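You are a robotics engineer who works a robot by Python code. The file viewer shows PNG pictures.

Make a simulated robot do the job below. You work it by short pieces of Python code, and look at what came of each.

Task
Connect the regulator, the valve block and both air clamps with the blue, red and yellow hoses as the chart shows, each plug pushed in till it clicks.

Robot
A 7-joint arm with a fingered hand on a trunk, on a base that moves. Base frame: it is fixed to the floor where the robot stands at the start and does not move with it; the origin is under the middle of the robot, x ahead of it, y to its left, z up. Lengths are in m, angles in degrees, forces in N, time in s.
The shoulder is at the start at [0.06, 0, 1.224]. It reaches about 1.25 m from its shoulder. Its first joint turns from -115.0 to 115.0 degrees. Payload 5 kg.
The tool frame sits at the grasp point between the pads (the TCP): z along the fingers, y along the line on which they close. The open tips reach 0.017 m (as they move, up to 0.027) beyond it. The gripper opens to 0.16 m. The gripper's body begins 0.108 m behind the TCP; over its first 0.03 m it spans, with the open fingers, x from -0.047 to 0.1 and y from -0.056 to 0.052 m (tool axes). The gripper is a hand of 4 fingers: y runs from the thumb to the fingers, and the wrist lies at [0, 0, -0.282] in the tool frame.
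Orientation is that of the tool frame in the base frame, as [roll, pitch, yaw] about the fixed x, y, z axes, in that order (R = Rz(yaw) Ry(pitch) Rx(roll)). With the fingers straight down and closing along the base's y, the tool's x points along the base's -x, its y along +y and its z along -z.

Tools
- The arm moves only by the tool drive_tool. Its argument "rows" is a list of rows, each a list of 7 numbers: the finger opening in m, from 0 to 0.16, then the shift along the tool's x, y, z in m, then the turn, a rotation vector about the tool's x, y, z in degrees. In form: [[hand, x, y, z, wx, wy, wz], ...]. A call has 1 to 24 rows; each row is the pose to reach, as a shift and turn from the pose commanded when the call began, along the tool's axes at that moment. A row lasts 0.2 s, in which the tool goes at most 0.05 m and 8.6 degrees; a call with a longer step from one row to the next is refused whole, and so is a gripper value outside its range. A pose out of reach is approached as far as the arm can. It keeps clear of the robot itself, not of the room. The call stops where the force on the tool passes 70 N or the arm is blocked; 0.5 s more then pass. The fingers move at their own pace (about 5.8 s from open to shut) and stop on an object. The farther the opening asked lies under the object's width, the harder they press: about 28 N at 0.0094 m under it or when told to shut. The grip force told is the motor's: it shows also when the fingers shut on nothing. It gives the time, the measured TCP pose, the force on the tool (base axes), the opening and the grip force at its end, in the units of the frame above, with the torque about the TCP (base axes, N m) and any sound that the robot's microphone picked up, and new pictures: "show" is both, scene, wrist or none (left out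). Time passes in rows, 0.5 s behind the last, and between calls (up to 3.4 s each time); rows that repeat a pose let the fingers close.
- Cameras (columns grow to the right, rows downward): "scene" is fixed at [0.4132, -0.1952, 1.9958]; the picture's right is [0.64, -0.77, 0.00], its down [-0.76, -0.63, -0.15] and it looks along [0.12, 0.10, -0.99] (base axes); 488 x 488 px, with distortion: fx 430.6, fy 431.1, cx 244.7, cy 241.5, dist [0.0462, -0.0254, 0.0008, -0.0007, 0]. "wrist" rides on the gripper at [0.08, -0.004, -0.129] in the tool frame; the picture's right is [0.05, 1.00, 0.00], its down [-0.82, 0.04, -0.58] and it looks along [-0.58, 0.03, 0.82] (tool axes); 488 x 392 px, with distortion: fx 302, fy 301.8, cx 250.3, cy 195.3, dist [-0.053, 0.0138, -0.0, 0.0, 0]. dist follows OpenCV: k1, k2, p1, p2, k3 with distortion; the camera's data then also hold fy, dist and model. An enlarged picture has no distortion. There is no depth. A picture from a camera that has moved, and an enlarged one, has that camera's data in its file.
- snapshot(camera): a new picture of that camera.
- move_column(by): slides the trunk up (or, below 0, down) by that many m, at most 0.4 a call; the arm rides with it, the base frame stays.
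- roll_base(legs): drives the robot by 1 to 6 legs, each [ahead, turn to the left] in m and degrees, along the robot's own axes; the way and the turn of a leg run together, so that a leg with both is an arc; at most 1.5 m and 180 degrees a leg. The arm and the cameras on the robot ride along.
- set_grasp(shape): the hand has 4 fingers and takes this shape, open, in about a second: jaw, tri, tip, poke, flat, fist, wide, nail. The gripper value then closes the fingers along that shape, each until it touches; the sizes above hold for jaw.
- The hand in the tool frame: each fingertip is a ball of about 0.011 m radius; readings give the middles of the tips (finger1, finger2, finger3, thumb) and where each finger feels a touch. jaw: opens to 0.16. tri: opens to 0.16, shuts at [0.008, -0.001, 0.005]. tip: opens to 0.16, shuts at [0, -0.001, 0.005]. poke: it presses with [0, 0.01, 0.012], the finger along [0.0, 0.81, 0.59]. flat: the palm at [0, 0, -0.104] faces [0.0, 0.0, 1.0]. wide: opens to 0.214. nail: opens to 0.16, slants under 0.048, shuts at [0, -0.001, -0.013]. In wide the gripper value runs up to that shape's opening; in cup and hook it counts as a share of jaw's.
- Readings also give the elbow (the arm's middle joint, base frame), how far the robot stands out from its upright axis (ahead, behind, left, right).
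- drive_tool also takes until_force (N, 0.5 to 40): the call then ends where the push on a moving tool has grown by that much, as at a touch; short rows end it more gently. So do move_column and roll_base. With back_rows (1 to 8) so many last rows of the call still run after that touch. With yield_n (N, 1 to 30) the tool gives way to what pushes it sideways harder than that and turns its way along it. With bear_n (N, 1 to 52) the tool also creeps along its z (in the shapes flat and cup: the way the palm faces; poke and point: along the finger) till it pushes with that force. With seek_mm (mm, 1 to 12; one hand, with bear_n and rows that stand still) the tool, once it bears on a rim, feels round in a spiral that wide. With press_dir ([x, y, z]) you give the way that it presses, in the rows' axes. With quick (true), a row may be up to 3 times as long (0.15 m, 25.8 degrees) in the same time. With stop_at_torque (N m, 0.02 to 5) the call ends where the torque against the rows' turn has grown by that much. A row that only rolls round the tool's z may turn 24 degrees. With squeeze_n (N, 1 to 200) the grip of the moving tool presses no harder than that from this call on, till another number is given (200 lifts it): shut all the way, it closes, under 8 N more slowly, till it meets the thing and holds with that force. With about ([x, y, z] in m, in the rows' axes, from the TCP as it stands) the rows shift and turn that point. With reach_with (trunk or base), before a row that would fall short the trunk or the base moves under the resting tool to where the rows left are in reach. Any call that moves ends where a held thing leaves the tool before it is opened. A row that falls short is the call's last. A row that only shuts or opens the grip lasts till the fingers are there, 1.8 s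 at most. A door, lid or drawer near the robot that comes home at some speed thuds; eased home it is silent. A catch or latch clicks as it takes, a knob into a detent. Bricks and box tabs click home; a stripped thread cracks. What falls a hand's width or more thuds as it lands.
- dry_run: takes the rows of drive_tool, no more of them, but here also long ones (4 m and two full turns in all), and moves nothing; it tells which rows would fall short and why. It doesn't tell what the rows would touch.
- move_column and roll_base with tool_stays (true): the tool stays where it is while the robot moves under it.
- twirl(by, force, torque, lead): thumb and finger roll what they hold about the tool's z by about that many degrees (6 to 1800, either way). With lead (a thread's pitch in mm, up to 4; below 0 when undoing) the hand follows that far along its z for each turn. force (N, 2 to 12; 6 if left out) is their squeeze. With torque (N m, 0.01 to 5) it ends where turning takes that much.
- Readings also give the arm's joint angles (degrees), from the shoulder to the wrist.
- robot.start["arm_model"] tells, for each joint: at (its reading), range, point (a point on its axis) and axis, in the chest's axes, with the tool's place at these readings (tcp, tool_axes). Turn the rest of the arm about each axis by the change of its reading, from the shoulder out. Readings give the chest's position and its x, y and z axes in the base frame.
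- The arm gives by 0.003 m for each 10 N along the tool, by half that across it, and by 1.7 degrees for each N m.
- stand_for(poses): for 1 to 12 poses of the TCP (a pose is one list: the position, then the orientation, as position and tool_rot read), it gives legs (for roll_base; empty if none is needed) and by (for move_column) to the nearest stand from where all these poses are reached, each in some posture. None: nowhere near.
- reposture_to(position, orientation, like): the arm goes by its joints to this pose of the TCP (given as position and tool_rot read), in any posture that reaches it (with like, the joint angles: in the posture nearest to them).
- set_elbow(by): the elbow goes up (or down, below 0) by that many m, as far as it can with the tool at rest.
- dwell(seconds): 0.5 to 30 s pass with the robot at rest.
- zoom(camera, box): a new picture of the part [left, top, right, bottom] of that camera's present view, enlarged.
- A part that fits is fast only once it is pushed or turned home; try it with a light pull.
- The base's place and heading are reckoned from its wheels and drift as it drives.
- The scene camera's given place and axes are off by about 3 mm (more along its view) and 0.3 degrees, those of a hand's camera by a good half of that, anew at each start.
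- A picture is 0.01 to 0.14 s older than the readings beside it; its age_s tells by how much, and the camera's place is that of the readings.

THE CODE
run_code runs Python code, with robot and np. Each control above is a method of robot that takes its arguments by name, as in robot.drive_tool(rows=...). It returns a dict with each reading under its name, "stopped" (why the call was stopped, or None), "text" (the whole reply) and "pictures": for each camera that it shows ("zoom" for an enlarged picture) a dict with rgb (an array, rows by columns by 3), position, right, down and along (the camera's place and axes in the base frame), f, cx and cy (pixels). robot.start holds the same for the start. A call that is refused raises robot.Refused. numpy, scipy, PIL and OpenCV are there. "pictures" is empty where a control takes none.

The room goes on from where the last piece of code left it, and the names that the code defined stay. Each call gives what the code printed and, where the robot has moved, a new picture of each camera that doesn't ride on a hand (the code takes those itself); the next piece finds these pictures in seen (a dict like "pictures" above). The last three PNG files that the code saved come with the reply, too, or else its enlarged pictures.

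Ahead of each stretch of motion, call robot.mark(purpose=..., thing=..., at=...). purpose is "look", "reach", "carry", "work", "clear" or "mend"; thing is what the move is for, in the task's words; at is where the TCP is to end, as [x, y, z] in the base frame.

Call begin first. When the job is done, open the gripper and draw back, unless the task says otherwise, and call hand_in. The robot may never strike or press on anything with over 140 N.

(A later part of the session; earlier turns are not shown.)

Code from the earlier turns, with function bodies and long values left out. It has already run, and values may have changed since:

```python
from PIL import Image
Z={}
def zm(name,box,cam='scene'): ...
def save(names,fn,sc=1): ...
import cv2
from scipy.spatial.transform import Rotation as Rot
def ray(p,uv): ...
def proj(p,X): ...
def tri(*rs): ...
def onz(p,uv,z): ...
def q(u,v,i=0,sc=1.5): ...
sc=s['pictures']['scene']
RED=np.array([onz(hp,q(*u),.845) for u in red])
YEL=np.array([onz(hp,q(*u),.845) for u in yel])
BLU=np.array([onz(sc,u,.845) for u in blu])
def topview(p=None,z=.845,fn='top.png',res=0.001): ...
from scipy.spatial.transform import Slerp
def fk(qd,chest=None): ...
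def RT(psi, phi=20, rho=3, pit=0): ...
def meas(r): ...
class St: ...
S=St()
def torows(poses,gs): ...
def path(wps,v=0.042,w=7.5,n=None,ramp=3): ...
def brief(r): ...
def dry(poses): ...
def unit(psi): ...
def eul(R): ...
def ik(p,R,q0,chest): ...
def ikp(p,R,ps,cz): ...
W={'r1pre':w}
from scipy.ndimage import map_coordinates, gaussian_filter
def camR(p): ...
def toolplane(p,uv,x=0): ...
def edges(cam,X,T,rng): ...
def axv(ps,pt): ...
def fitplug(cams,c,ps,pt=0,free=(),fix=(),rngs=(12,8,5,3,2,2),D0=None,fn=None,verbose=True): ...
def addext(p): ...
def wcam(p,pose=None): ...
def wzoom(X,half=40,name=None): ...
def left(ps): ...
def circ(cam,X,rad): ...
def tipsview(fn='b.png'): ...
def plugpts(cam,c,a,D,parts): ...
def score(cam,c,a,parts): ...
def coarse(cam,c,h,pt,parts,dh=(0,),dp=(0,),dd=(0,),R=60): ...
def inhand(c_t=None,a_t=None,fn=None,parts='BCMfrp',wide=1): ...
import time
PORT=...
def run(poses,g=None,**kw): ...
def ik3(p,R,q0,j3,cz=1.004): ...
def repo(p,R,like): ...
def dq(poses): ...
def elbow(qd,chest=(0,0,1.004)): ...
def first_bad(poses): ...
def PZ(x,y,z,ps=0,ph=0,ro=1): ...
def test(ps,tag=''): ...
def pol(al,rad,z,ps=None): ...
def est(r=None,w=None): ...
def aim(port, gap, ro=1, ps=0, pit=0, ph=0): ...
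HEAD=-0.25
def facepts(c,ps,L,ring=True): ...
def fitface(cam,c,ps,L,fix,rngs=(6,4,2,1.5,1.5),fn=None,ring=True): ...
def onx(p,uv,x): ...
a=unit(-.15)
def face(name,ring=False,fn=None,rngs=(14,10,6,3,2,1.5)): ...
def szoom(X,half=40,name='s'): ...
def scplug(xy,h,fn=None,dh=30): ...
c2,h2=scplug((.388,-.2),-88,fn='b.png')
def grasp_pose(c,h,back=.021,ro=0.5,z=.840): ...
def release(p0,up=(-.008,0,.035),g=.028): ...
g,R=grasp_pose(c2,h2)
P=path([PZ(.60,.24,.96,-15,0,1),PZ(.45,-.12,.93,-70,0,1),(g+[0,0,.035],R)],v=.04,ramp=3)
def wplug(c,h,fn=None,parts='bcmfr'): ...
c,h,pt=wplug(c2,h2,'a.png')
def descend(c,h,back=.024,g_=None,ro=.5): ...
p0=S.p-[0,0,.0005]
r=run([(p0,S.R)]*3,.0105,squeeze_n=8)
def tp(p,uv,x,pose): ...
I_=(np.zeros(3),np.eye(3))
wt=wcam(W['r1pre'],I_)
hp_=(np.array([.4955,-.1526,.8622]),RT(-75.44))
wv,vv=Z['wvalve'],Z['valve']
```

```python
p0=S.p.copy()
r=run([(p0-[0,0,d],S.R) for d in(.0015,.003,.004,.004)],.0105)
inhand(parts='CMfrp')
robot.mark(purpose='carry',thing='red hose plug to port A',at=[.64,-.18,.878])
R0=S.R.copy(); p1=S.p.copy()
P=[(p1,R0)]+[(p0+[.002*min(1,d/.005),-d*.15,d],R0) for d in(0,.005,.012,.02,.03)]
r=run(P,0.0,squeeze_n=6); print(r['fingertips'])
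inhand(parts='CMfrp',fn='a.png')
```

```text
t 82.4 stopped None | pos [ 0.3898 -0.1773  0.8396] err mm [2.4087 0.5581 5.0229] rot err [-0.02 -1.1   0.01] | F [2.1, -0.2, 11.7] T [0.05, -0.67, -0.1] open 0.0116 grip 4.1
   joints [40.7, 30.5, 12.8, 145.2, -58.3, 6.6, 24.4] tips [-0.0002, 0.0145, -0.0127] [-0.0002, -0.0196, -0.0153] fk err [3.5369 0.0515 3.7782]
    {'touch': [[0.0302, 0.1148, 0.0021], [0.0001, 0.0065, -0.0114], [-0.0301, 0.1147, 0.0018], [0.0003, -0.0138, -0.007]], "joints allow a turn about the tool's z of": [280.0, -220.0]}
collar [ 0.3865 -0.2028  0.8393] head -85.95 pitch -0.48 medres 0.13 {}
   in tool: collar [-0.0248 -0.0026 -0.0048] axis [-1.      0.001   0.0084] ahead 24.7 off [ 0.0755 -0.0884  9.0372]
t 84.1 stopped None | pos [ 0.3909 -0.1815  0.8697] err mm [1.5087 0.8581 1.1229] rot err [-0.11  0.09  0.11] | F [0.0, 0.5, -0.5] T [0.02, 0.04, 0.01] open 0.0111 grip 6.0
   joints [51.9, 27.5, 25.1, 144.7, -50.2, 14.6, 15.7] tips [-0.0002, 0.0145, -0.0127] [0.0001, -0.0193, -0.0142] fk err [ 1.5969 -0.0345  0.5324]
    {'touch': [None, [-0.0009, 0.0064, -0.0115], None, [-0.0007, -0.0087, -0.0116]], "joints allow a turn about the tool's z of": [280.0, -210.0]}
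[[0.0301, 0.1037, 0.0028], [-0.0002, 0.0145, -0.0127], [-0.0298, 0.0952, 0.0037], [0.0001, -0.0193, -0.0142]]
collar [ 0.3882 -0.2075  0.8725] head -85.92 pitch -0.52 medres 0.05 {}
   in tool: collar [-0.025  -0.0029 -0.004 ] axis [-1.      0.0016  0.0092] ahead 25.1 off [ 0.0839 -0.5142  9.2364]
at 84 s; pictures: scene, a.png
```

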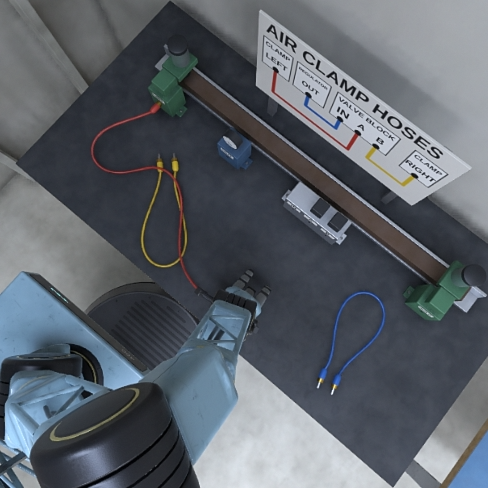

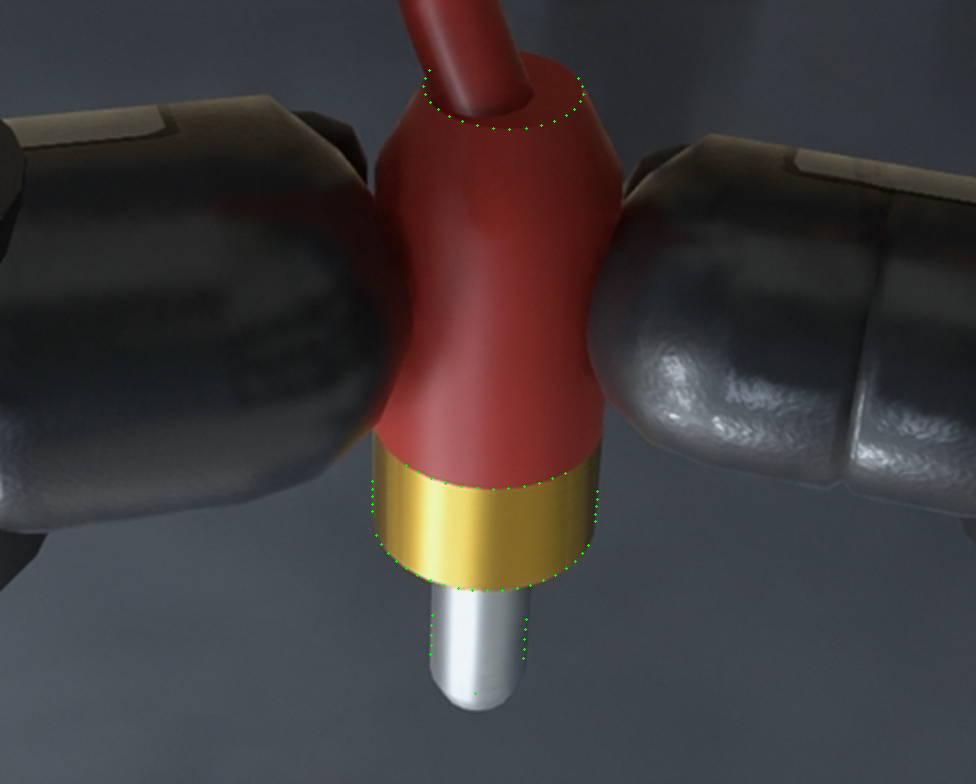

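```python
src='''
import os
os.environ['OMP_NUM_THREADS']=os.environ['OPENBLAS_NUM_THREADS']='1'
import numpy as np
from scipy.spatial.transform import Rotation as Rot, Slerp
from scipy.interpolate import PchipInterpolator
from scipy.linalg import cho_factor,cho_solve
def sk(v):
    M=np.zeros(v.shape[:-1]+(3,3));M[...,0,1]=-v[...,2];M[...,0,2]=v[...,1];M[...,1,0]=v[...,2];M[...,1,2]=-v[...,0];M[...,2,0]=-v[...,1];M[...,2,1]=v[...,0];return M
class Hose:
    def __init__(s,X,Lg=.15,gam=.7,mu=.4,k=1.,wp=.4):
        X=np.array(X);d=np.diff(X,axis=0);s.l=np.linalg.norm(d[:,:2],axis=1);s.n=len(d)
        h=np.unwrap(np.arctan2(d[:,1],d[:,0]));s.R=Rot.from_rotvec(np.outer(h,[0,0,1])).as_matrix();s.x0=np.r_[X[0,:2],.848]
        s.w0=np.outer(np.diff(h),[0,0,1])*k;s.K=Lg**3/s.l[3]*np.array([gam,1,1]);s.mu=mu
        m=s.l.copy();m[[0,-1]]=wp;s.w=np.r_[m,0]/2+np.r_[0,m]/2;s.r=np.full(s.n+1,.003);s.r[[0,1,-2,-1]]=.008
        s.hold={};s.tri=np.tri(s.n+1,s.n,-1);s.N=s.w.copy()
    def X(s): return s.x0+np.vstack([np.zeros(3),np.cumsum(s.R[:,:,0]*s.l[:,None],0)])
    def step(s,it=12):
        n=s.n;Xp=s.X();Rp=s.R.copy();si=np.minimum(np.arange(n+1),n-1);si[1]=0;kc=400.;kv=.25*s.w/.01*.1
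        for _ in range(it):
            X=s.X();E=s.R[:,:,0]*s.l[:,None]
            J=np.zeros((n+1,3,n+1,3));J[:,:,0,:]=np.eye(3);J[:,:,1:,:]=-s.tri[:,None,:,None]*sk(E).transpose(1,0,2)[None]
            rc=np.outer(-s.r,[0,0,1]);Jc=J.copy();Jc[np.arange(n+1),:,si+1,:]-=sk(rc);J=J.reshape(3*n+3,-1);Jc=Jc[:,:2].reshape(2*n+2,-1)
            gz=.84+s.r-np.maximum(0,.318-X[:,0])*3
            u=(gz-X[:,2])/.0003;N=kc*.0003*np.logaddexp(0,u)*(s.w/.025);Kz=kc*(s.w/.025)/(1+np.exp(-np.clip(u,-30,30)))+s.w/np.maximum(X[:,2]-gz,.0005)*.7*(X[:,2]-gz<.01)
            s.N=.7*s.N+.3*np.minimum(N,s.w*8)
            g=(X-Xp)*kv[:,None];D=np.repeat(kv[:,None],3,1);g[:,2]+=s.w-N;D[:,2]+=Kz
            dc=(X-Xp+np.cross(Rot.from_matrix(s.R@Rp.transpose(0,2,1)).as_rotvec()[si],rc))[:,:2]
            kf=s.mu*s.N/np.sqrt((dc**2).sum(1)+(1e-4 if _>2 else 1e-3)**2)
            for e,(p,R) in s.hold.items(): g[e]+=1e4*(X[e]-p);D[e]+=1e4
            G=J.T@g.ravel()+Jc.T@(dc*kf[:,None]).ravel();H=(J.T*D.ravel())@J+(Jc.T*np.repeat(kf,2))@Jc
            om=Rot.from_matrix(s.R[:-1].transpose(0,2,1)@s.R[1:]).as_rotvec();W=sk(om);A=(np.eye(3)-W/2+W@W/12)@s.R[:-1].transpose(0,2,1)
            m=np.einsum('nij,ni->nj',A,(om-s.w0)*s.K);B=np.einsum('nij,i,nik->njk',A,s.K,A)
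            G=G.reshape(-1,3);H=H.reshape(n+1,3,n+1,3);i=np.arange(1,n)
            G[i+1]+=m;G[i]-=m;H[i,:,i,:]+=B;H[i+1,:,i+1,:]+=B;H[i,:,i+1,:]-=B;H[i+1,:,i,:]-=B
            for e,(p,R) in s.hold.items():
                j=1 if e==0 else n;G[j]+=20*Rot.from_matrix(s.R[e]@R.T).as_rotvec();H[j,:,j,:]+=20*np.eye(3)
            d=-np.linalg.solve(H.reshape(3*n+3,-1)+1e-5*np.eye(3*n+3),G.ravel());mx=abs(J@d).max();d=d.reshape(-1,3)*min(1,.012/(mx+1e-12),.3/(abs(d).max()+1e-12))
            s.x0=s.x0+d[0];s.R=Rot.from_rotvec(d[1:]).as_matrix()@s.R
            if mx<5e-5 and _>3: break
    def head(s,e): a=s.R[e][:,0]*(-1 if e==0 else 1);return np.degrees(np.arctan2(a[1],a[0]))
    def grab(s,e):
        s.e=e;s.cur=np.r_[s.X()[e],s.head(e),0];s.rel=s.F(s.cur).T@s.R[e];s.hold[e]=(s.X()[e],s.R[e].copy())
    def F(s,c): return Rot.from_euler('xz',[c[4],c[3]],degrees=True).as_matrix()
    def move(s,wps,ds=.012):
        P=np.array([s.cur]+[list(w)+[0]*(5-len(w)) for w in wps],float);d=np.diff(P,axis=0)
        T=np.r_[0,np.cumsum(np.maximum(np.linalg.norm(d[:,:3],axis=1),abs(d[:,3:]).max(1)*.003))];f=PchipInterpolator(T,P);out=[]
        for t in list(np.linspace(0,T[-1],int(T[-1]/ds)+2)[1:])+[T[-1]]*3:
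            s.cur=f(t);s.hold[s.e]=(s.cur[:3],s.F(s.cur)@s.rel);s.step();out.append(s.X())
        return out
def redrun(X,par):
    h=Hose(X,*par)
    for i in range(3): h.step()
    h.grab(-1);h.move([(.417,-.189,.848,-66,0)]);del h.hold[-1];h.grab(0);o=[]
    o.append(h.move([(.497,-.178,.87,-76),(.502,-.27,.905,-78),(.504,-.5,.95,-80)])[-1])
    o.append(h.move([(.564,-.255,.96,-45)])[-1])
    h.move([(.597,-.152,1.17,-35),(.61,.08,1.22,-14)])
    o.append(h.move([(.605,.217,1.19,-8),(.538,.444,1.08,0)])[-1])
    o.append(h.move([(.57,.397,.93,0),(.66,.337,.882,0),(.697,.337,.882,0)])[-1])
    return h,o
def job(a): return redrun(*a)[1]
if __name__=='__main__':
    import sys,pickle,multiprocessing as mp
    A=pickle.load(open('in.pk','rb'))
    with mp.Pool(min(8,len(os.sched_getaffinity(0)))) as p: pickle.dump(p.map(job,A),open('out.pk','wb'))
'''
open('hose.py','w').write(src); HS={'__name__':'hose'}; exec(src,HS)
from scipy.interpolate import splprep,splev
def trace(cam,pts,col,ca,ha,cb,hb,n):
    ra=np.array(ca)-.036*unit(ha)[:2];rb=np.array(cb)-.036*unit(hb)[:2];P=np.vstack([ra,pts[1:-1,:2],rb]);im=cam['rgb'].astype(float)@np.array(col)
    for it in range(3):
        tck,_=splprep(P.T,s=0 if it==0 else len(P)*.0004**2,w=np.r_[10,np.ones(len(P)-2),10]);u=np.linspace(0,1,90);C=np.array(splev(u,tck)).T;T=np.array(splev(u,tck,der=1)).T;N=T[:,::-1]*[1,-1]/np.linalg.norm(T,axis=1)[:,None]
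        if it==2: break
        k=np.linspace(-.009,.009,37);Q=(C[:,None]+N[:,None]*k[None,:,None]).reshape(-1,2);uv=proj(cam,np.c_[Q,np.full(len(Q),.845)])
        v=np.maximum(map_coordinates(im,uv[:,::-1].T,order=1).reshape(90,-1)-35,0);ok=v.sum(1)>np.median(v.sum(1))*.7;ok[[0,1,-2,-1]]=False
        P=np.vstack([ra,(C+N*((v*k).sum(1)/(v.sum(1)+1e-9))[:,None])[ok],rb])
    C=np.array(splev(np.linspace(0,1,600),tck)).T;L=np.r_[0,np.cumsum(np.linalg.norm(np.diff(C,axis=0),axis=1))];t=np.linspace(0,L[-1],n+1);print(L[-1])
    return np.vstack([ca,np.c_[np.interp(t,L,C[:,0]),np.interp(t,L,C[:,1])],cb])
XR=trace(Z['hoses'],RED,[1,-1,0],(.4965,-.1727),-75.4,(.4562,-.1831),-75.4,30)
XY=trace(Z['hoses'],YEL,[0,1,-1],(.5789,.2435),45.3,(.6065,.2162),45.3,22)
XB=trace(sc,BLU,[-1,0,1],(.3928,-.4595),-164,(.4033,-.496),-164,20)
OBS=[[(1100,392),(950,388),(850,378),(780,362),(705,352),(640,368),(595,405),(577,460),(590,505),(620,530),(665,541),(720,532),(770,510),(810,498),(839,485)],
[(845,372),(810,395),(770,407),(725,392),(685,350),(640,305),(578,284),(525,305),(502,360),(520,430),(565,480),(625,510),(690,518),(750,510),(808,499),(839,485)],
[(372,358),(400,343),(440,337),(480,347),(520,378),(560,430),(595,480),(630,510),(680,530),(730,534),(780,526),(816,516),(852,512)],
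[(262,285),(235,335),(225,380),(240,422),(288,441),(335,422),(375,378),(410,346),(445,335),(490,350),(560,430),(630,510),(730,534),(852,512)]]
OBS=[np.array([[.9-b/1e3,.65-a/1e3] for a,b in o]) for o in OBS]
def flat(X): o=sc['position'];return (o+(X-o)*((.845-o[2])/(X[:,2]-o[2]))[:,None])[:,:2]
def dense(X): t=np.linspace(0,len(X)-1,400);return np.stack([np.interp(t,np.arange(len(X)),X[:,i]) for i in range(X.shape[1])],1)
def err(o): return [np.sqrt((np.linalg.norm(dense(flat(x))[None]-b[:,None],axis=2).min(1)**2).mean()) for x,b in zip(o,OBS)]
def draw(panels,fn,cols=2,k=500):
    ims=[]
    for pn in panels:
        im=np.full((int(.55*k),int(1.35*k),3),40,np.uint8);px=lambda X:np.c_[(.6-X[:,1])*k,(.75-X[:,0])*k].astype(np.int32)
        cv2.line(im,(0,int(.432*k)),(2000,int(.432*k)),(120,120,120));cv2.rectangle(im,(0,0),im.shape[1::-1],(200,200,200))
        for v in px(np.array(list(PORT.values()))): cv2.circle(im,tuple(map(int,v)),4,(0,200,0),-1)
        for X,c in pn:
            if c is None:
                for v in px(X): cv2.circle(im,tuple(map(int,v)),2,(255,255,255),-1)
            else: cv2.polylines(im,[px(X)],False,c,1,cv2.LINE_AA);cv2.polylines(im,[px(X[:2]),px(X[-2:])],False,c,4)
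        ims.append(im)
    while len(ims)%cols: ims.append(ims[0]*0)
    Image.fromarray(np.vstack([np.hstack(ims[i:i+cols]) for i in range(0,len(ims),cols)])).save(fn)
import os; print(len(os.sched_getaffinity(0)))
t0=time.time(); h_,o_=HS['redrun'](XR,(.15,.7,.4,1,.4)); print(time.time()-t0,err(o_))
draw([[(flat(x),(255,80,80)),(b,None),(XY,(230,200,0)),(XB,(80,120,255))] for x,b in zip(o_,OBS)],'a.png')
```

```text
0.8973478075272132
0.596304628943634
0.5237389263842039
2
1.1016416549682617 [np.float64(0.05917294191434758), np.float64(0.04764900608524101), np.float64(0.13447663691765213), np.float64(0.08918556325134908)]
at 84 s; pictures: a.png
```

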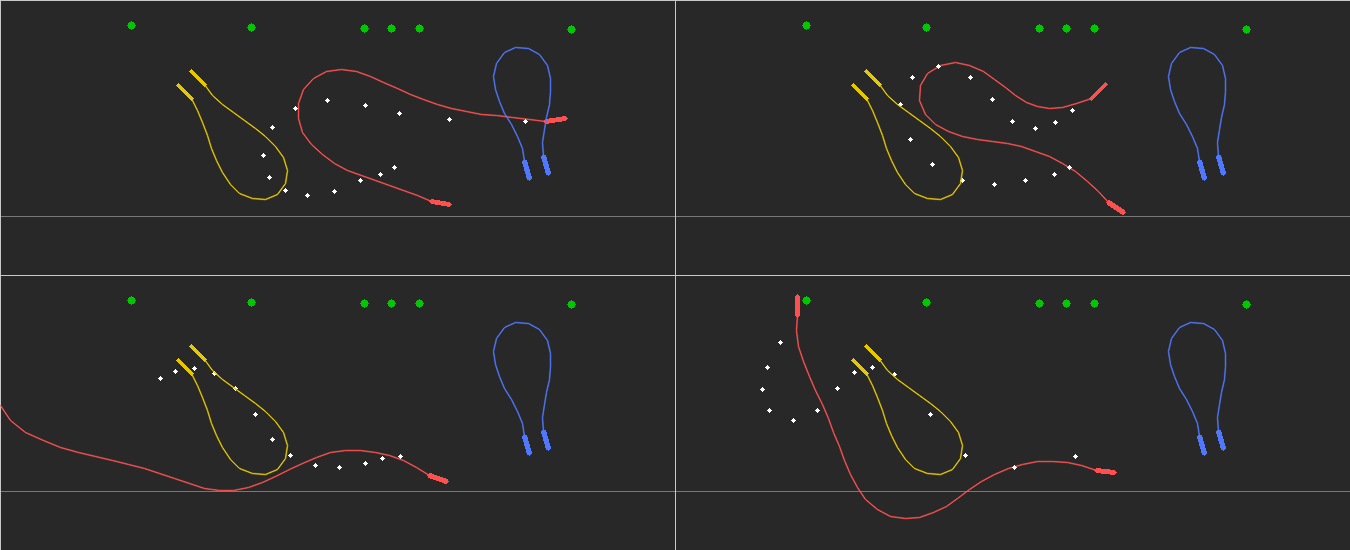

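```python
import pickle,subprocess,sys
def batch(pars):
    return [(np.mean(e:=err(HS['redrun'](XR,p)[1])),tuple(p),np.round(e,3)) for p in pars]
rng=np.random.default_rng(0)
lo=np.array([.05,.1,.15,0,.1]);hi=np.array([.14,1.3,1.0,1,1.2])
t0=time.time(); RES=[]
while time.time()-t0<45: RES+=batch([lo+(hi-lo)*rng.random(5)])
RES.sort(key=lambda x:x[0]); print(len(RES))
for e,p,ee in RES[:8]: print(round(e,4),np.round(p,3),ee)
```

```text
42
0.0147 [0.107 1.213 0.524 0.955 0.65 ] [0.012 0.018 0.015 0.013]
0.0147 [0.118 0.697 0.6   0.786 0.556] [0.014 0.015 0.016 0.014]
0.0257 [0.136 0.279 0.977 0.89  1.005] [0.025 0.047 0.017 0.014]
0.0259 [0.123 0.901 0.965 0.926 0.923] [0.012 0.045 0.025 0.021]
0.0259 [0.112 0.567 0.265 0.721 0.678] [0.015 0.014 0.04  0.035]
0.027 [0.087 1.082 0.683 0.959 0.506] [0.015 0.064 0.016 0.013]
0.0271 [0.132 0.828 0.77  0.544 1.129] [0.016 0.022 0.038 0.032]
0.0294 [0.088 0.844 0.996 0.949 0.606] [0.018 0.069 0.018 0.014]
at 84 s; pictures: none, as the robot has not moved
```

```python
t0=time.time()
while time.time()-t0<60:
    b=np.array(RES[rng.integers(3)][1]); RES+=batch([np.clip(b+(hi-lo)*.1*rng.standard_normal(5),lo,hi)]); RES.sort(key=lambda x:x[0])
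for e,p,ee in RES[:5]: print(round(e,4),np.round(p,3),ee)
PAR=RES[0][1]; HR,o_=HS['redrun'](XR,PAR)
draw([[(flat(x),(255,80,80)),(b,None),(XY,(230,200,0)),(XB,(80,120,255))] for x,b in zip(o_,OBS)],'a.png')
import copy
HR.grab(-1); print(HR.cur); HR.move([(.389,-.206,.875,-86)])
endA=[(.655,-.183,.882,0,45),(.694,-.183,.882,0,45)]
C={'direct':[(.52,-.2,.94,-40,20)],
'high':[(.42,-.15,1.25,-50,0),(.46,-.17,1.0,-5,20)],
'mid':[(.43,-.17,1.12,-40,10),(.55,-.18,.98,0,35)],
'right':[(.42,-.36,1.0,-50,10),(.55,-.25,.93,0,35)],
'higher':[(.45,-.1,1.38,-50,0),(.46,-.17,1.05,-5,20)],
'hr':[(.40,-.3,1.2,-50,0),(.46,-.17,1.0,-5,20)]}
pan=[]
for k,wp in C.items():
    hh=copy.deepcopy(HR); o=hh.move(wp+endA); pan.append([(o[len(o)//3],(120,60,60)),(o[2*len(o)//3],(170,70,70)),(o[-1],(255,80,80)),(XY,(230,200,0))])
draw(pan,'b.png')
```

```text
0.0102 [0.11  1.041 0.402 0.922 1.078] [0.01  0.008 0.01  0.013]
0.0102 [0.115 1.013 0.432 0.888 1.114] [0.01  0.008 0.011 0.012]
0.0107 [0.111 0.988 0.467 1.    1.062] [0.011 0.007 0.012 0.013]
0.0112 [0.122 1.253 0.524 1.    1.054] [0.012 0.009 0.014 0.01 ]
0.0114 [0.11  1.059 0.456 0.917 1.033] [0.01  0.008 0.013 0.014]
[  0.3789  -0.2091   0.8485 -82.5608   0.    ]
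at 84 s; pictures: a.png, b.png
```

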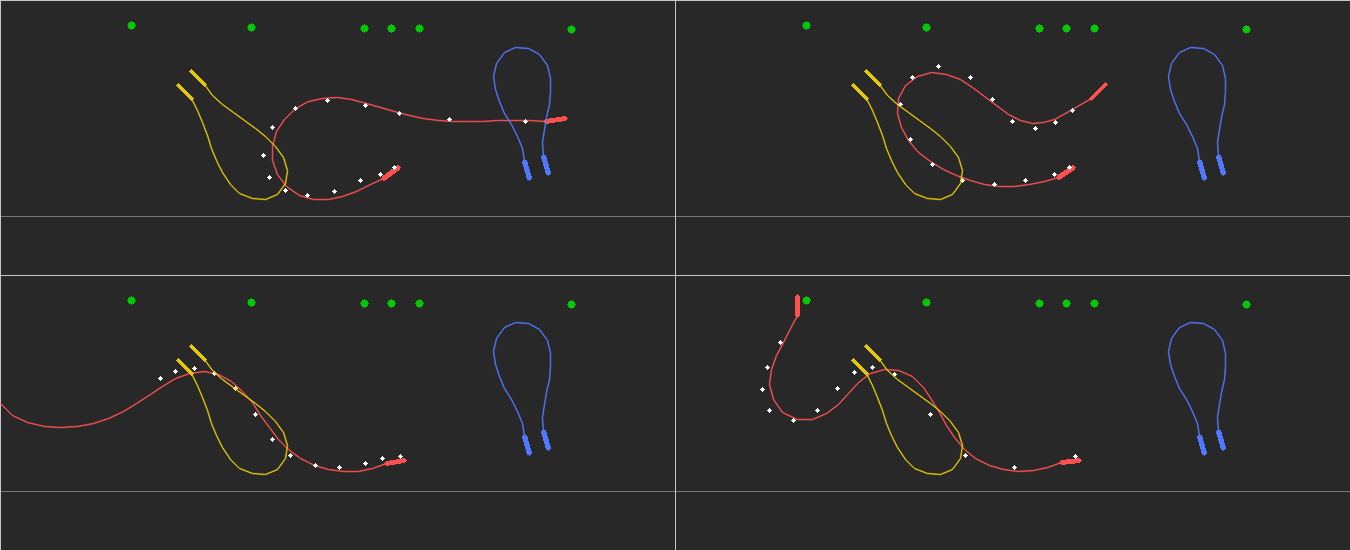

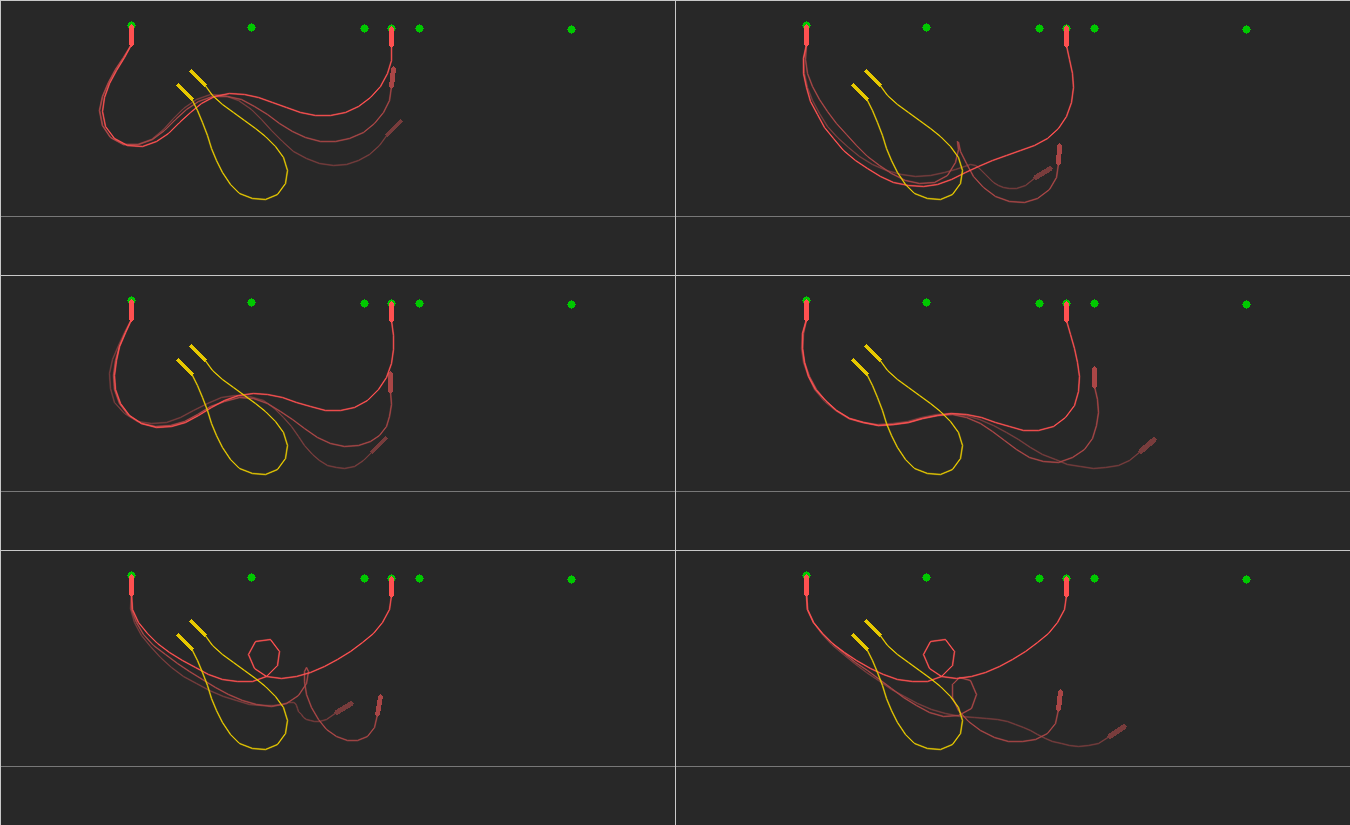

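```python
def CW(x,y,z,ps,ro=0.5):
    R=RT(ps,0,ro); return np.array([x,y,z])-R@S.ct,R
PORT['A']=np.array([.697,-.181,.8805])
T=aim(PORT['A'],.02,ro=45,ps=HEAD)
P=path([CW(.42,-.36,1.0,-50,10),CW(.55,-.25,.93,-3,35),T],v=.03,w=6,ramp=4)
test(P[1::2]+[aim(PORT['A'],-.02,ro=45,ps=HEAD)]); print(len(P))
r=run(P,0.0,show='wrist'); print(est(r,r['pictures']['wrist'])[0]-S.p,r['elbow'],r['fingertips'])
inhand(parts='CMfrp',fn='b.png'); cf=face('A',ring=True); save([r['pictures']['wrist']['rgb'],'f'],'a.png',1.5); topview()
```

```text
ok
26
Traceback (most recent call last):
  File "code50", line 7, in <module>
    r=run(P,0.0,show='wrist'); print(est(r,r['pictures']['wrist'])[0]-S.p,r['elbow'],r['fingertips'])
  File "code24", line 5, in run
    assert len(poses)<=24,len(poses)
           ^^^^^^^^^^^^^^
AssertionError: 26
at 84 s; pictures: scene
```

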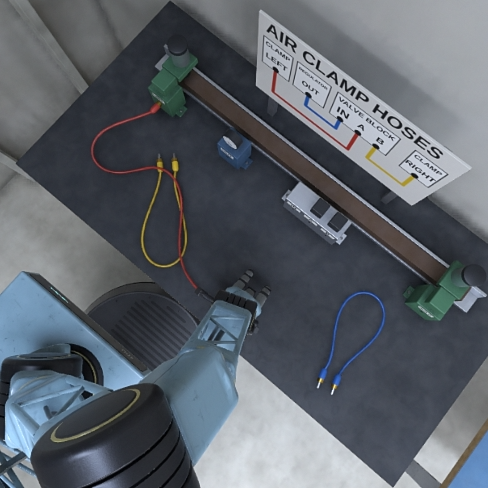

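```python
def fit24(wps,v=.03,w=6,ramp=4,nmax=24):
    while True:
        P=path(wps,v=v,w=w,ramp=ramp)
        if len(P)<=nmax: return P
        assert v<.048 or w<8.3 or ramp>2,len(P)
        if v>=.048 and w>=8.3: ramp-=1
        v=min(v*1.04,.048);w=min(w*1.04,8.3)
P=fit24([CW(.42,-.36,1.0,-50,10),CW(.55,-.25,.93,-3,35),T])
r=run(P,0.0,show='wrist'); print(est(r,r['pictures']['wrist'])[0]-S.p,r['elbow'],r['fingertips'])
inhand(parts='CMfrp',fn='b.png'); cf=face('A',ring=True); save([r['pictures']['wrist']['rgb'],'f'],'a.png',1.5); topview()
```

```text
t 89.6 stopped None | pos [ 0.6355 -0.1755  0.8785] err mm [ 0.4681  0.1898 -1.0815] rot err [-0.2   0.01 -0.12] | F [-0.5, 0.5, -0.4] T [-0.05, 0.01, 0.02] open 0.0111 grip 5.6
   joints [72.4, 70.1, 59.0, 99.1, -18.2, 56.5, -104.2] tips [-0.0002, 0.0145, -0.0127] [0.0001, -0.0193, -0.0142] fk err [ 1.3312  0.2507 -0.7336]
    {'touch': [None, [0.0003, 0.0065, -0.0099], None, [0.0002, -0.0087, -0.0125]], "joints allow a turn about the tool's z of": [330.0, -100.0]}
[ 0.0014  0.0003 -0.0006] [0.2374, -0.4444, 1.313] [[0.0301, 0.1037, 0.0028], [-0.0002, 0.0145, -0.0127], [-0.0298, 0.0952, 0.0037], [0.0001, -0.0193, -0.0142]]
collar [ 0.6597 -0.1809  0.8806] head 0.24 pitch -0.21 medres 0.22 {}
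   in tool: collar [-0.0247 -0.0028 -0.0042] axis [-0.9998  0.0051  0.0178] ahead 24.8 off [ 0.1545 -0.5747  8.8375]
face [ 695.55 -178.73  880.8 ] head 0.10 [42.   17.04 26.09  4.07] res 0.01
at 90 s; pictures: scene, b.png, a.png, top.png
```

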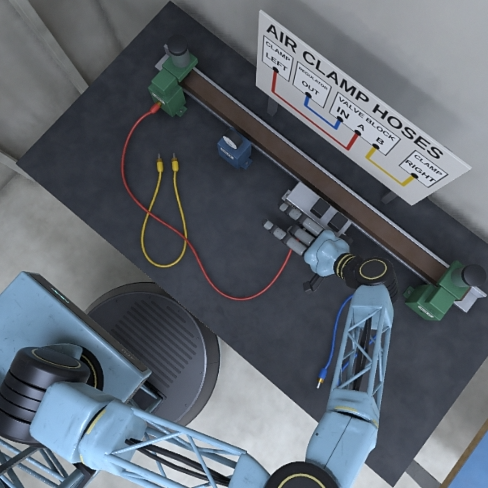

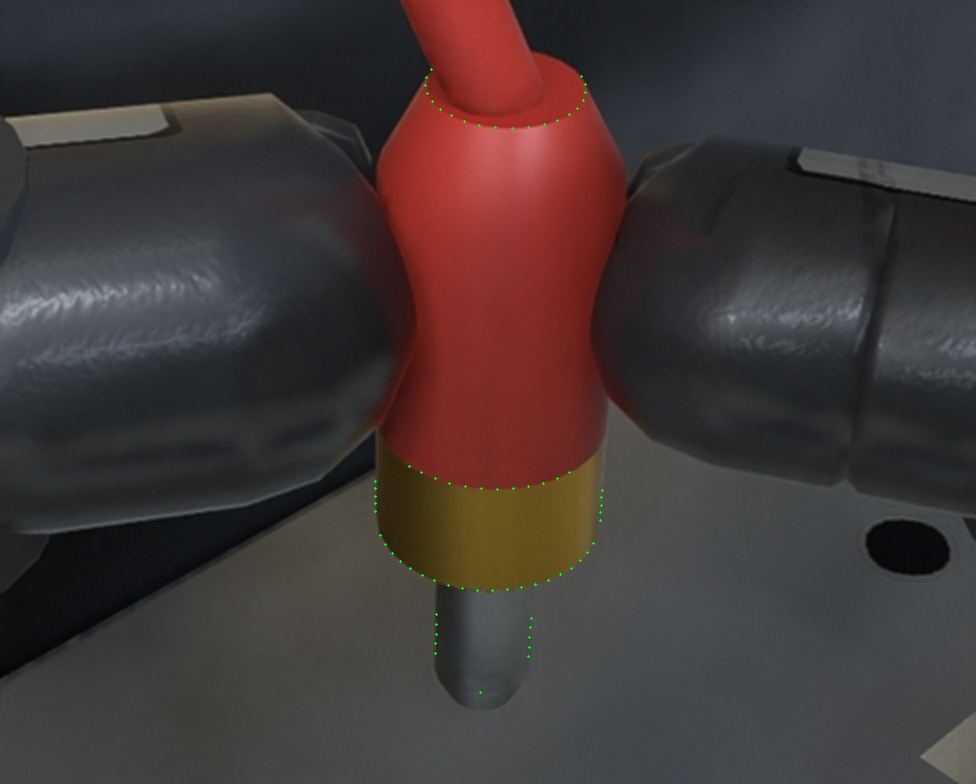

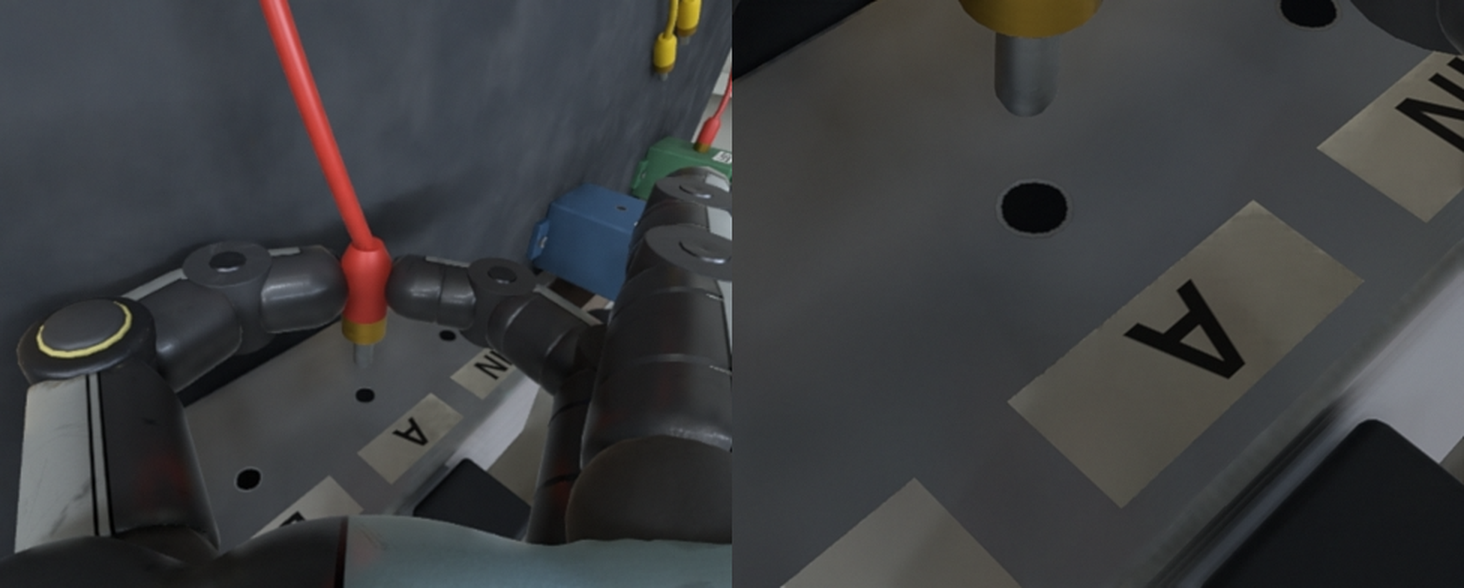

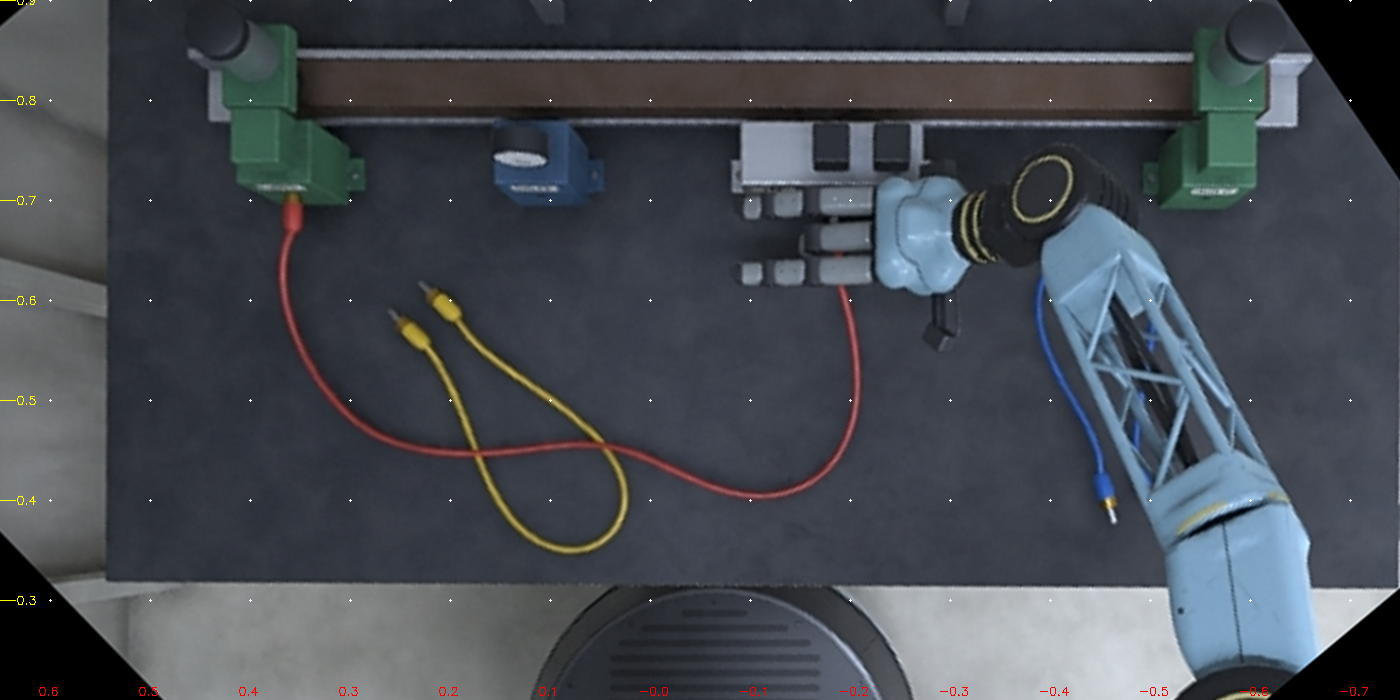

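```python
PORT['A']=cf
def lean(T,ph):
    p,R=T; piv=np.array([0,-.003,-.011]); R2=R@Rot.from_euler('y',-ph,degrees=True).as_matrix()
    return p+R@piv-R2@piv,R2
print('lean check',lean(T,9)[1][:,2])
robot.mark(purpose='work',thing='push the red plug into port A',at=list(map(float,aim(cf,-.017,ro=45,ps=-.15)[0])))
P=[lean(aim(cf,g_,ro=45,ps=-.15),ph) for g_,ph in((.016,0),(.012,0),(.008,0),(.004,0),(.001,0),(-.0015,0),(-.0035,0),(-.005,0),(-.006,1.5),(-.007,3.5),(-.008,5.5),(-.009,7.5),(-.010,9),(-.011,9))]
r=run(P,0.0,until_force=6)
inhand(parts='CMfr',fn='a.png',wide=1.4); cf=face('A'); cc=S.p+S.R@S.ct; print('gap',(cf-cc)*1e3)
```

```text
lean check [ 0.1685  0.6965 -0.6975]
t 92.8 stopped None | pos [ 0.669  -0.1729  0.8804] err mm [2.3555 0.5142 0.6428] rot err [ 0.15 -0.26  0.1 ] | F [-4.0, -0.1, -0.3] T [0.01, 0.04, 0.01] open 0.011 grip 6.4
   joints [74.6, 71.4, 61.2, 101.5, -18.5, 47.0, -103.7] tips [0.0004, 0.0139, -0.0124] [0.0001, -0.0193, -0.0142] fk err [1.7843 0.2975 1.3356]
    {'touch': [None, [0.0006, 0.0053, -0.0111], None, [-0.0008, -0.0086, -0.0123]], "joints allow a turn about the tool's z of": [340.0, -100.0]}
collar [ 0.6891 -0.1794  0.8802] head -2.21 pitch -0.97 medres 0.17 {}
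   in tool: collar [-0.0229 -0.0037 -0.0005] axis [-0.9865 -0.0324  0.1606] ahead 25.0 off [ 1.44   -0.2183  8.7987]
face [ 697.67 -179.59  879.81] head -0.21 [42.   17.04 26.09  4.07] res 0.14
gap [ 8.5631 -0.2418 -0.3965]
at 93 s; pictures: scene, a.png
```

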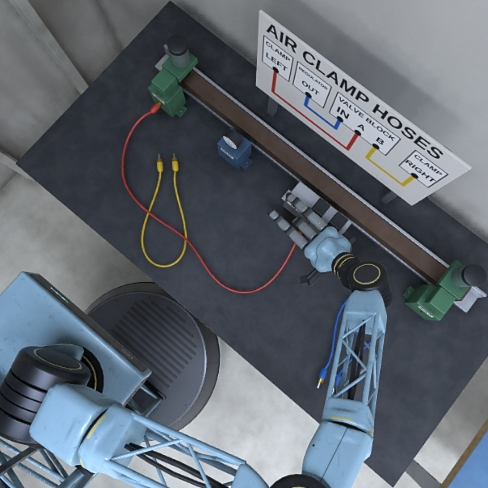

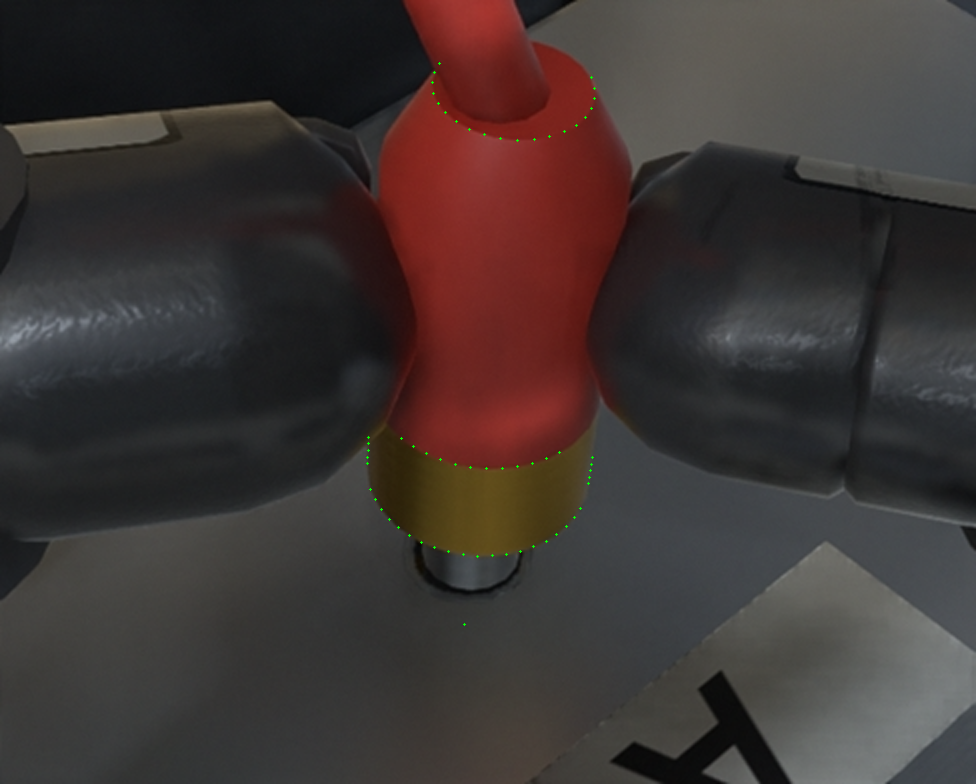

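```python
p0=S.p+[0,-.0008,-.0005]
P=[(p0,S.R)]*2+[(p0+a*d,S.R) for d in np.arange(1,9)*.00135]
r=run(P,0.0,squeeze_n=20,until_force=22)
inhand(parts='CMfr',fn='a.png')
```

```text
t 95.2 stopped None | pos [ 0.6759 -0.1742  0.8791] err mm [-1.5445  0.0425 -0.1572] rot err [ 0.06 -0.15  0.19] | F [-10.0, -0.4, 0.4] T [0.02, -0.07, -0.09] open 0.0093 grip 19.9
   joints [73.8, 71.8, 61.1, 100.2, -18.5, 47.4, -103.7] tips [-0.0002, 0.014, -0.0128] [-0.0004, -0.0177, -0.0153] fk err [-0.9096 -0.5272  0.2618]
    {'touch': [None, [0.0002, 0.0059, -0.0116], None, [0.0005, -0.0079, -0.0118]], "joints allow a turn about the tool's z of": [330.0, -100.0], 'heard': 'snap'}
collar [ 0.6995 -0.1795  0.8803] head -0.89 pitch -0.48 medres 0.05 {}
   in tool: collar [-0.0225 -0.0028 -0.0005] axis [-0.9852 -0.0099  0.1709] ahead 24.2 off [ 1.6363 -0.7147  9.3916]
at 95 s; pictures: scene, a.png
```

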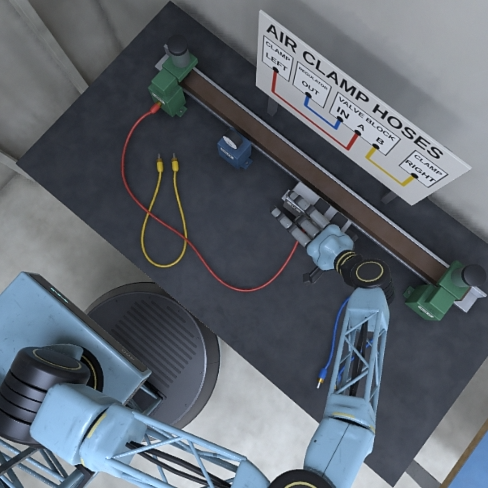

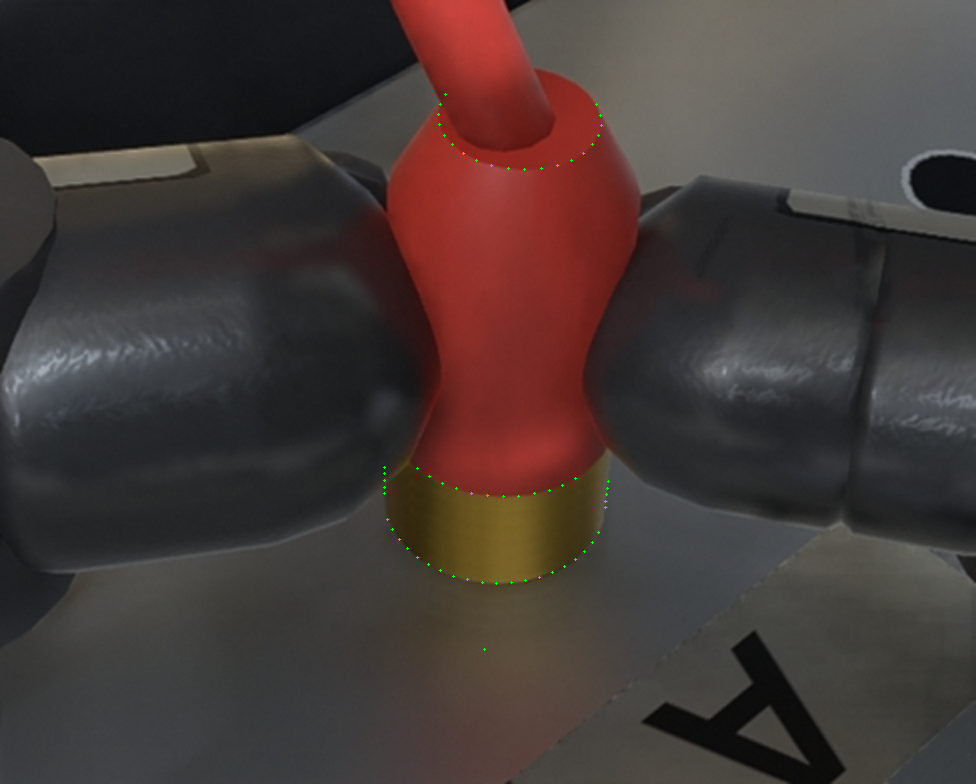

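```python
def pulltest(F):
    p0=S.p-a*(abs(F)/2300); ct=S.ct.copy()
    robot.mark(purpose='work',thing='try the plug with a light pull',at=list(map(float,p0-a*.002)))
    r=run([((S.p+p0)/2,S.R),(p0,S.R)]+[(p0-a*.0022,S.R)]*4,0.0); return p0,r
pA,r=pulltest(10); inhand(parts='CMfr')
BLUc=(80,120,255);YELc=(230,200,0);REDc=(255,80,80)
HR2=copy.deepcopy(HR); XRF=HR2.move(C['right']+endA)[-1]
def endp(n,ro=0): v=PORT[n];return [(v[0]-.04,v[1],.882,0,ro),(v[0],v[1],.882,0,ro)]
def nudge(h,e,sg,d=.04):
    h.grab(e);c=h.cur.copy();h.move([tuple(c[:3]+left(c[3])*sg*d)+(c[3]-sg*10,)]);del h.hold[e]
    for i in range(3):h.step()
def two(X,e1,sg,w1,w2f,col,par=None,other=()):
    h=HS['Hose'](X,*(par or PAR));e2=-1-e1
    for i in range(3):h.step()
    nudge(h,e2,sg);h.grab(e1);o=h.move(w1);h.grab(e2);c=h.cur.copy();o2=h.move(w2f(c));print('2nd',c.round(3),'min x %.3f'%min(x[:,0].min() for x in o),'zmax %.3f'%o2[-1][:,2].max())
    dim=lambda k:tuple(int(v*k) for v in col)
    return [(o[len(o)//2],dim(.4)),(o[-1],dim(.65)),(o2[-1],col),(XRF,REDc)]+list(other),h
oth=[(XY,YELc)]
pan=[two(XB,-1,-1,[(.41,-.49,.9,-160),(.47,-.25,1.02,-90),(.58,.04,.96,-10)]+endp('OUT'),lambda c:[(c[0],c[1],.9,c[3]),(.56,-.2,.96,-30)]+endp('IN'),BLUc,other=oth)[0],
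two(XB,-1,-1,[(.41,-.49,.9,-160),(.47,-.33,1.02,-90),(.58,-.16,.96,-10)]+endp('IN'),lambda c:[(c[0],c[1],.9,c[3]),(.47,-.2,1.02,-80),(.58,.04,.96,-10)]+endp('OUT'),BLUc,other=oth)[0],
two(XB,0,1,[(.40,-.455,.9,-160),(.47,-.33,1.02,-90),(.58,-.16,.96,-10)]+endp('IN'),lambda c:[(c[0],c[1],.9,c[3]),(.47,-.2,1.02,-80),(.58,.04,.96,-10)]+endp('OUT'),BLUc,other=oth)[0],
two(XB,0,1,[(.40,-.455,.9,-160),(.47,-.25,1.02,-90),(.58,.04,.96,-10)]+endp('OUT'),lambda c:[(c[0],c[1],.9,c[3]),(.56,-.2,.96,-30)]+endp('IN'),BLUc,other=oth)[0]]
draw(pan,'a.png')
```

```text
t 96.5 stopped None | pos [ 0.6751 -0.173   0.8788] err mm [ 4.2033  1.2254 -0.4572] rot err [ 0.06 -0.15  0.29] | F [6.7, -0.4, 0.0] T [-0.01, 0.05, 0.1] open 0.0091 grip 20.6
   joints [74.0, 71.7, 61.1, 100.4, -18.5, 47.4, -103.8] tips [-0.0002, 0.014, -0.0128] [-0.0005, -0.0179, -0.0142] fk err [ 5.1807 -0.1051  0.3086]
    {'mean force': [6.96, -0.2, -0.54], 'touch': [None, [-0.0005, 0.0066, -0.0113], None, [-0.0002, -0.0081, -0.0122]], "joints allow a turn about the tool's z of": [340.0, -100.0]}
collar [ 0.6938 -0.1797  0.8804] head -1.43 pitch -0.17 medres 0.02 {}
   in tool: collar [-0.0234 -0.0029 -0.0006] axis [-0.987  -0.0128  0.1604] ahead 24.8 off [ 1.4602 -0.6311  8.9337]
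2nd [   0.424   -0.374    0.849 -110.925    0.   ] min x 0.374 zmax 0.882
2nd [   0.373   -0.393    0.848 -160.495    0.   ] min x 0.373 zmax 0.886
2nd [   0.443   -0.553    0.848 -116.405    0.   ] min x 0.394 zmax 0.882
2nd [  0.485  -0.408   0.848 -95.158   0.   ] min x 0.393 zmax 0.882
at 97 s; pictures: scene, a.png
```

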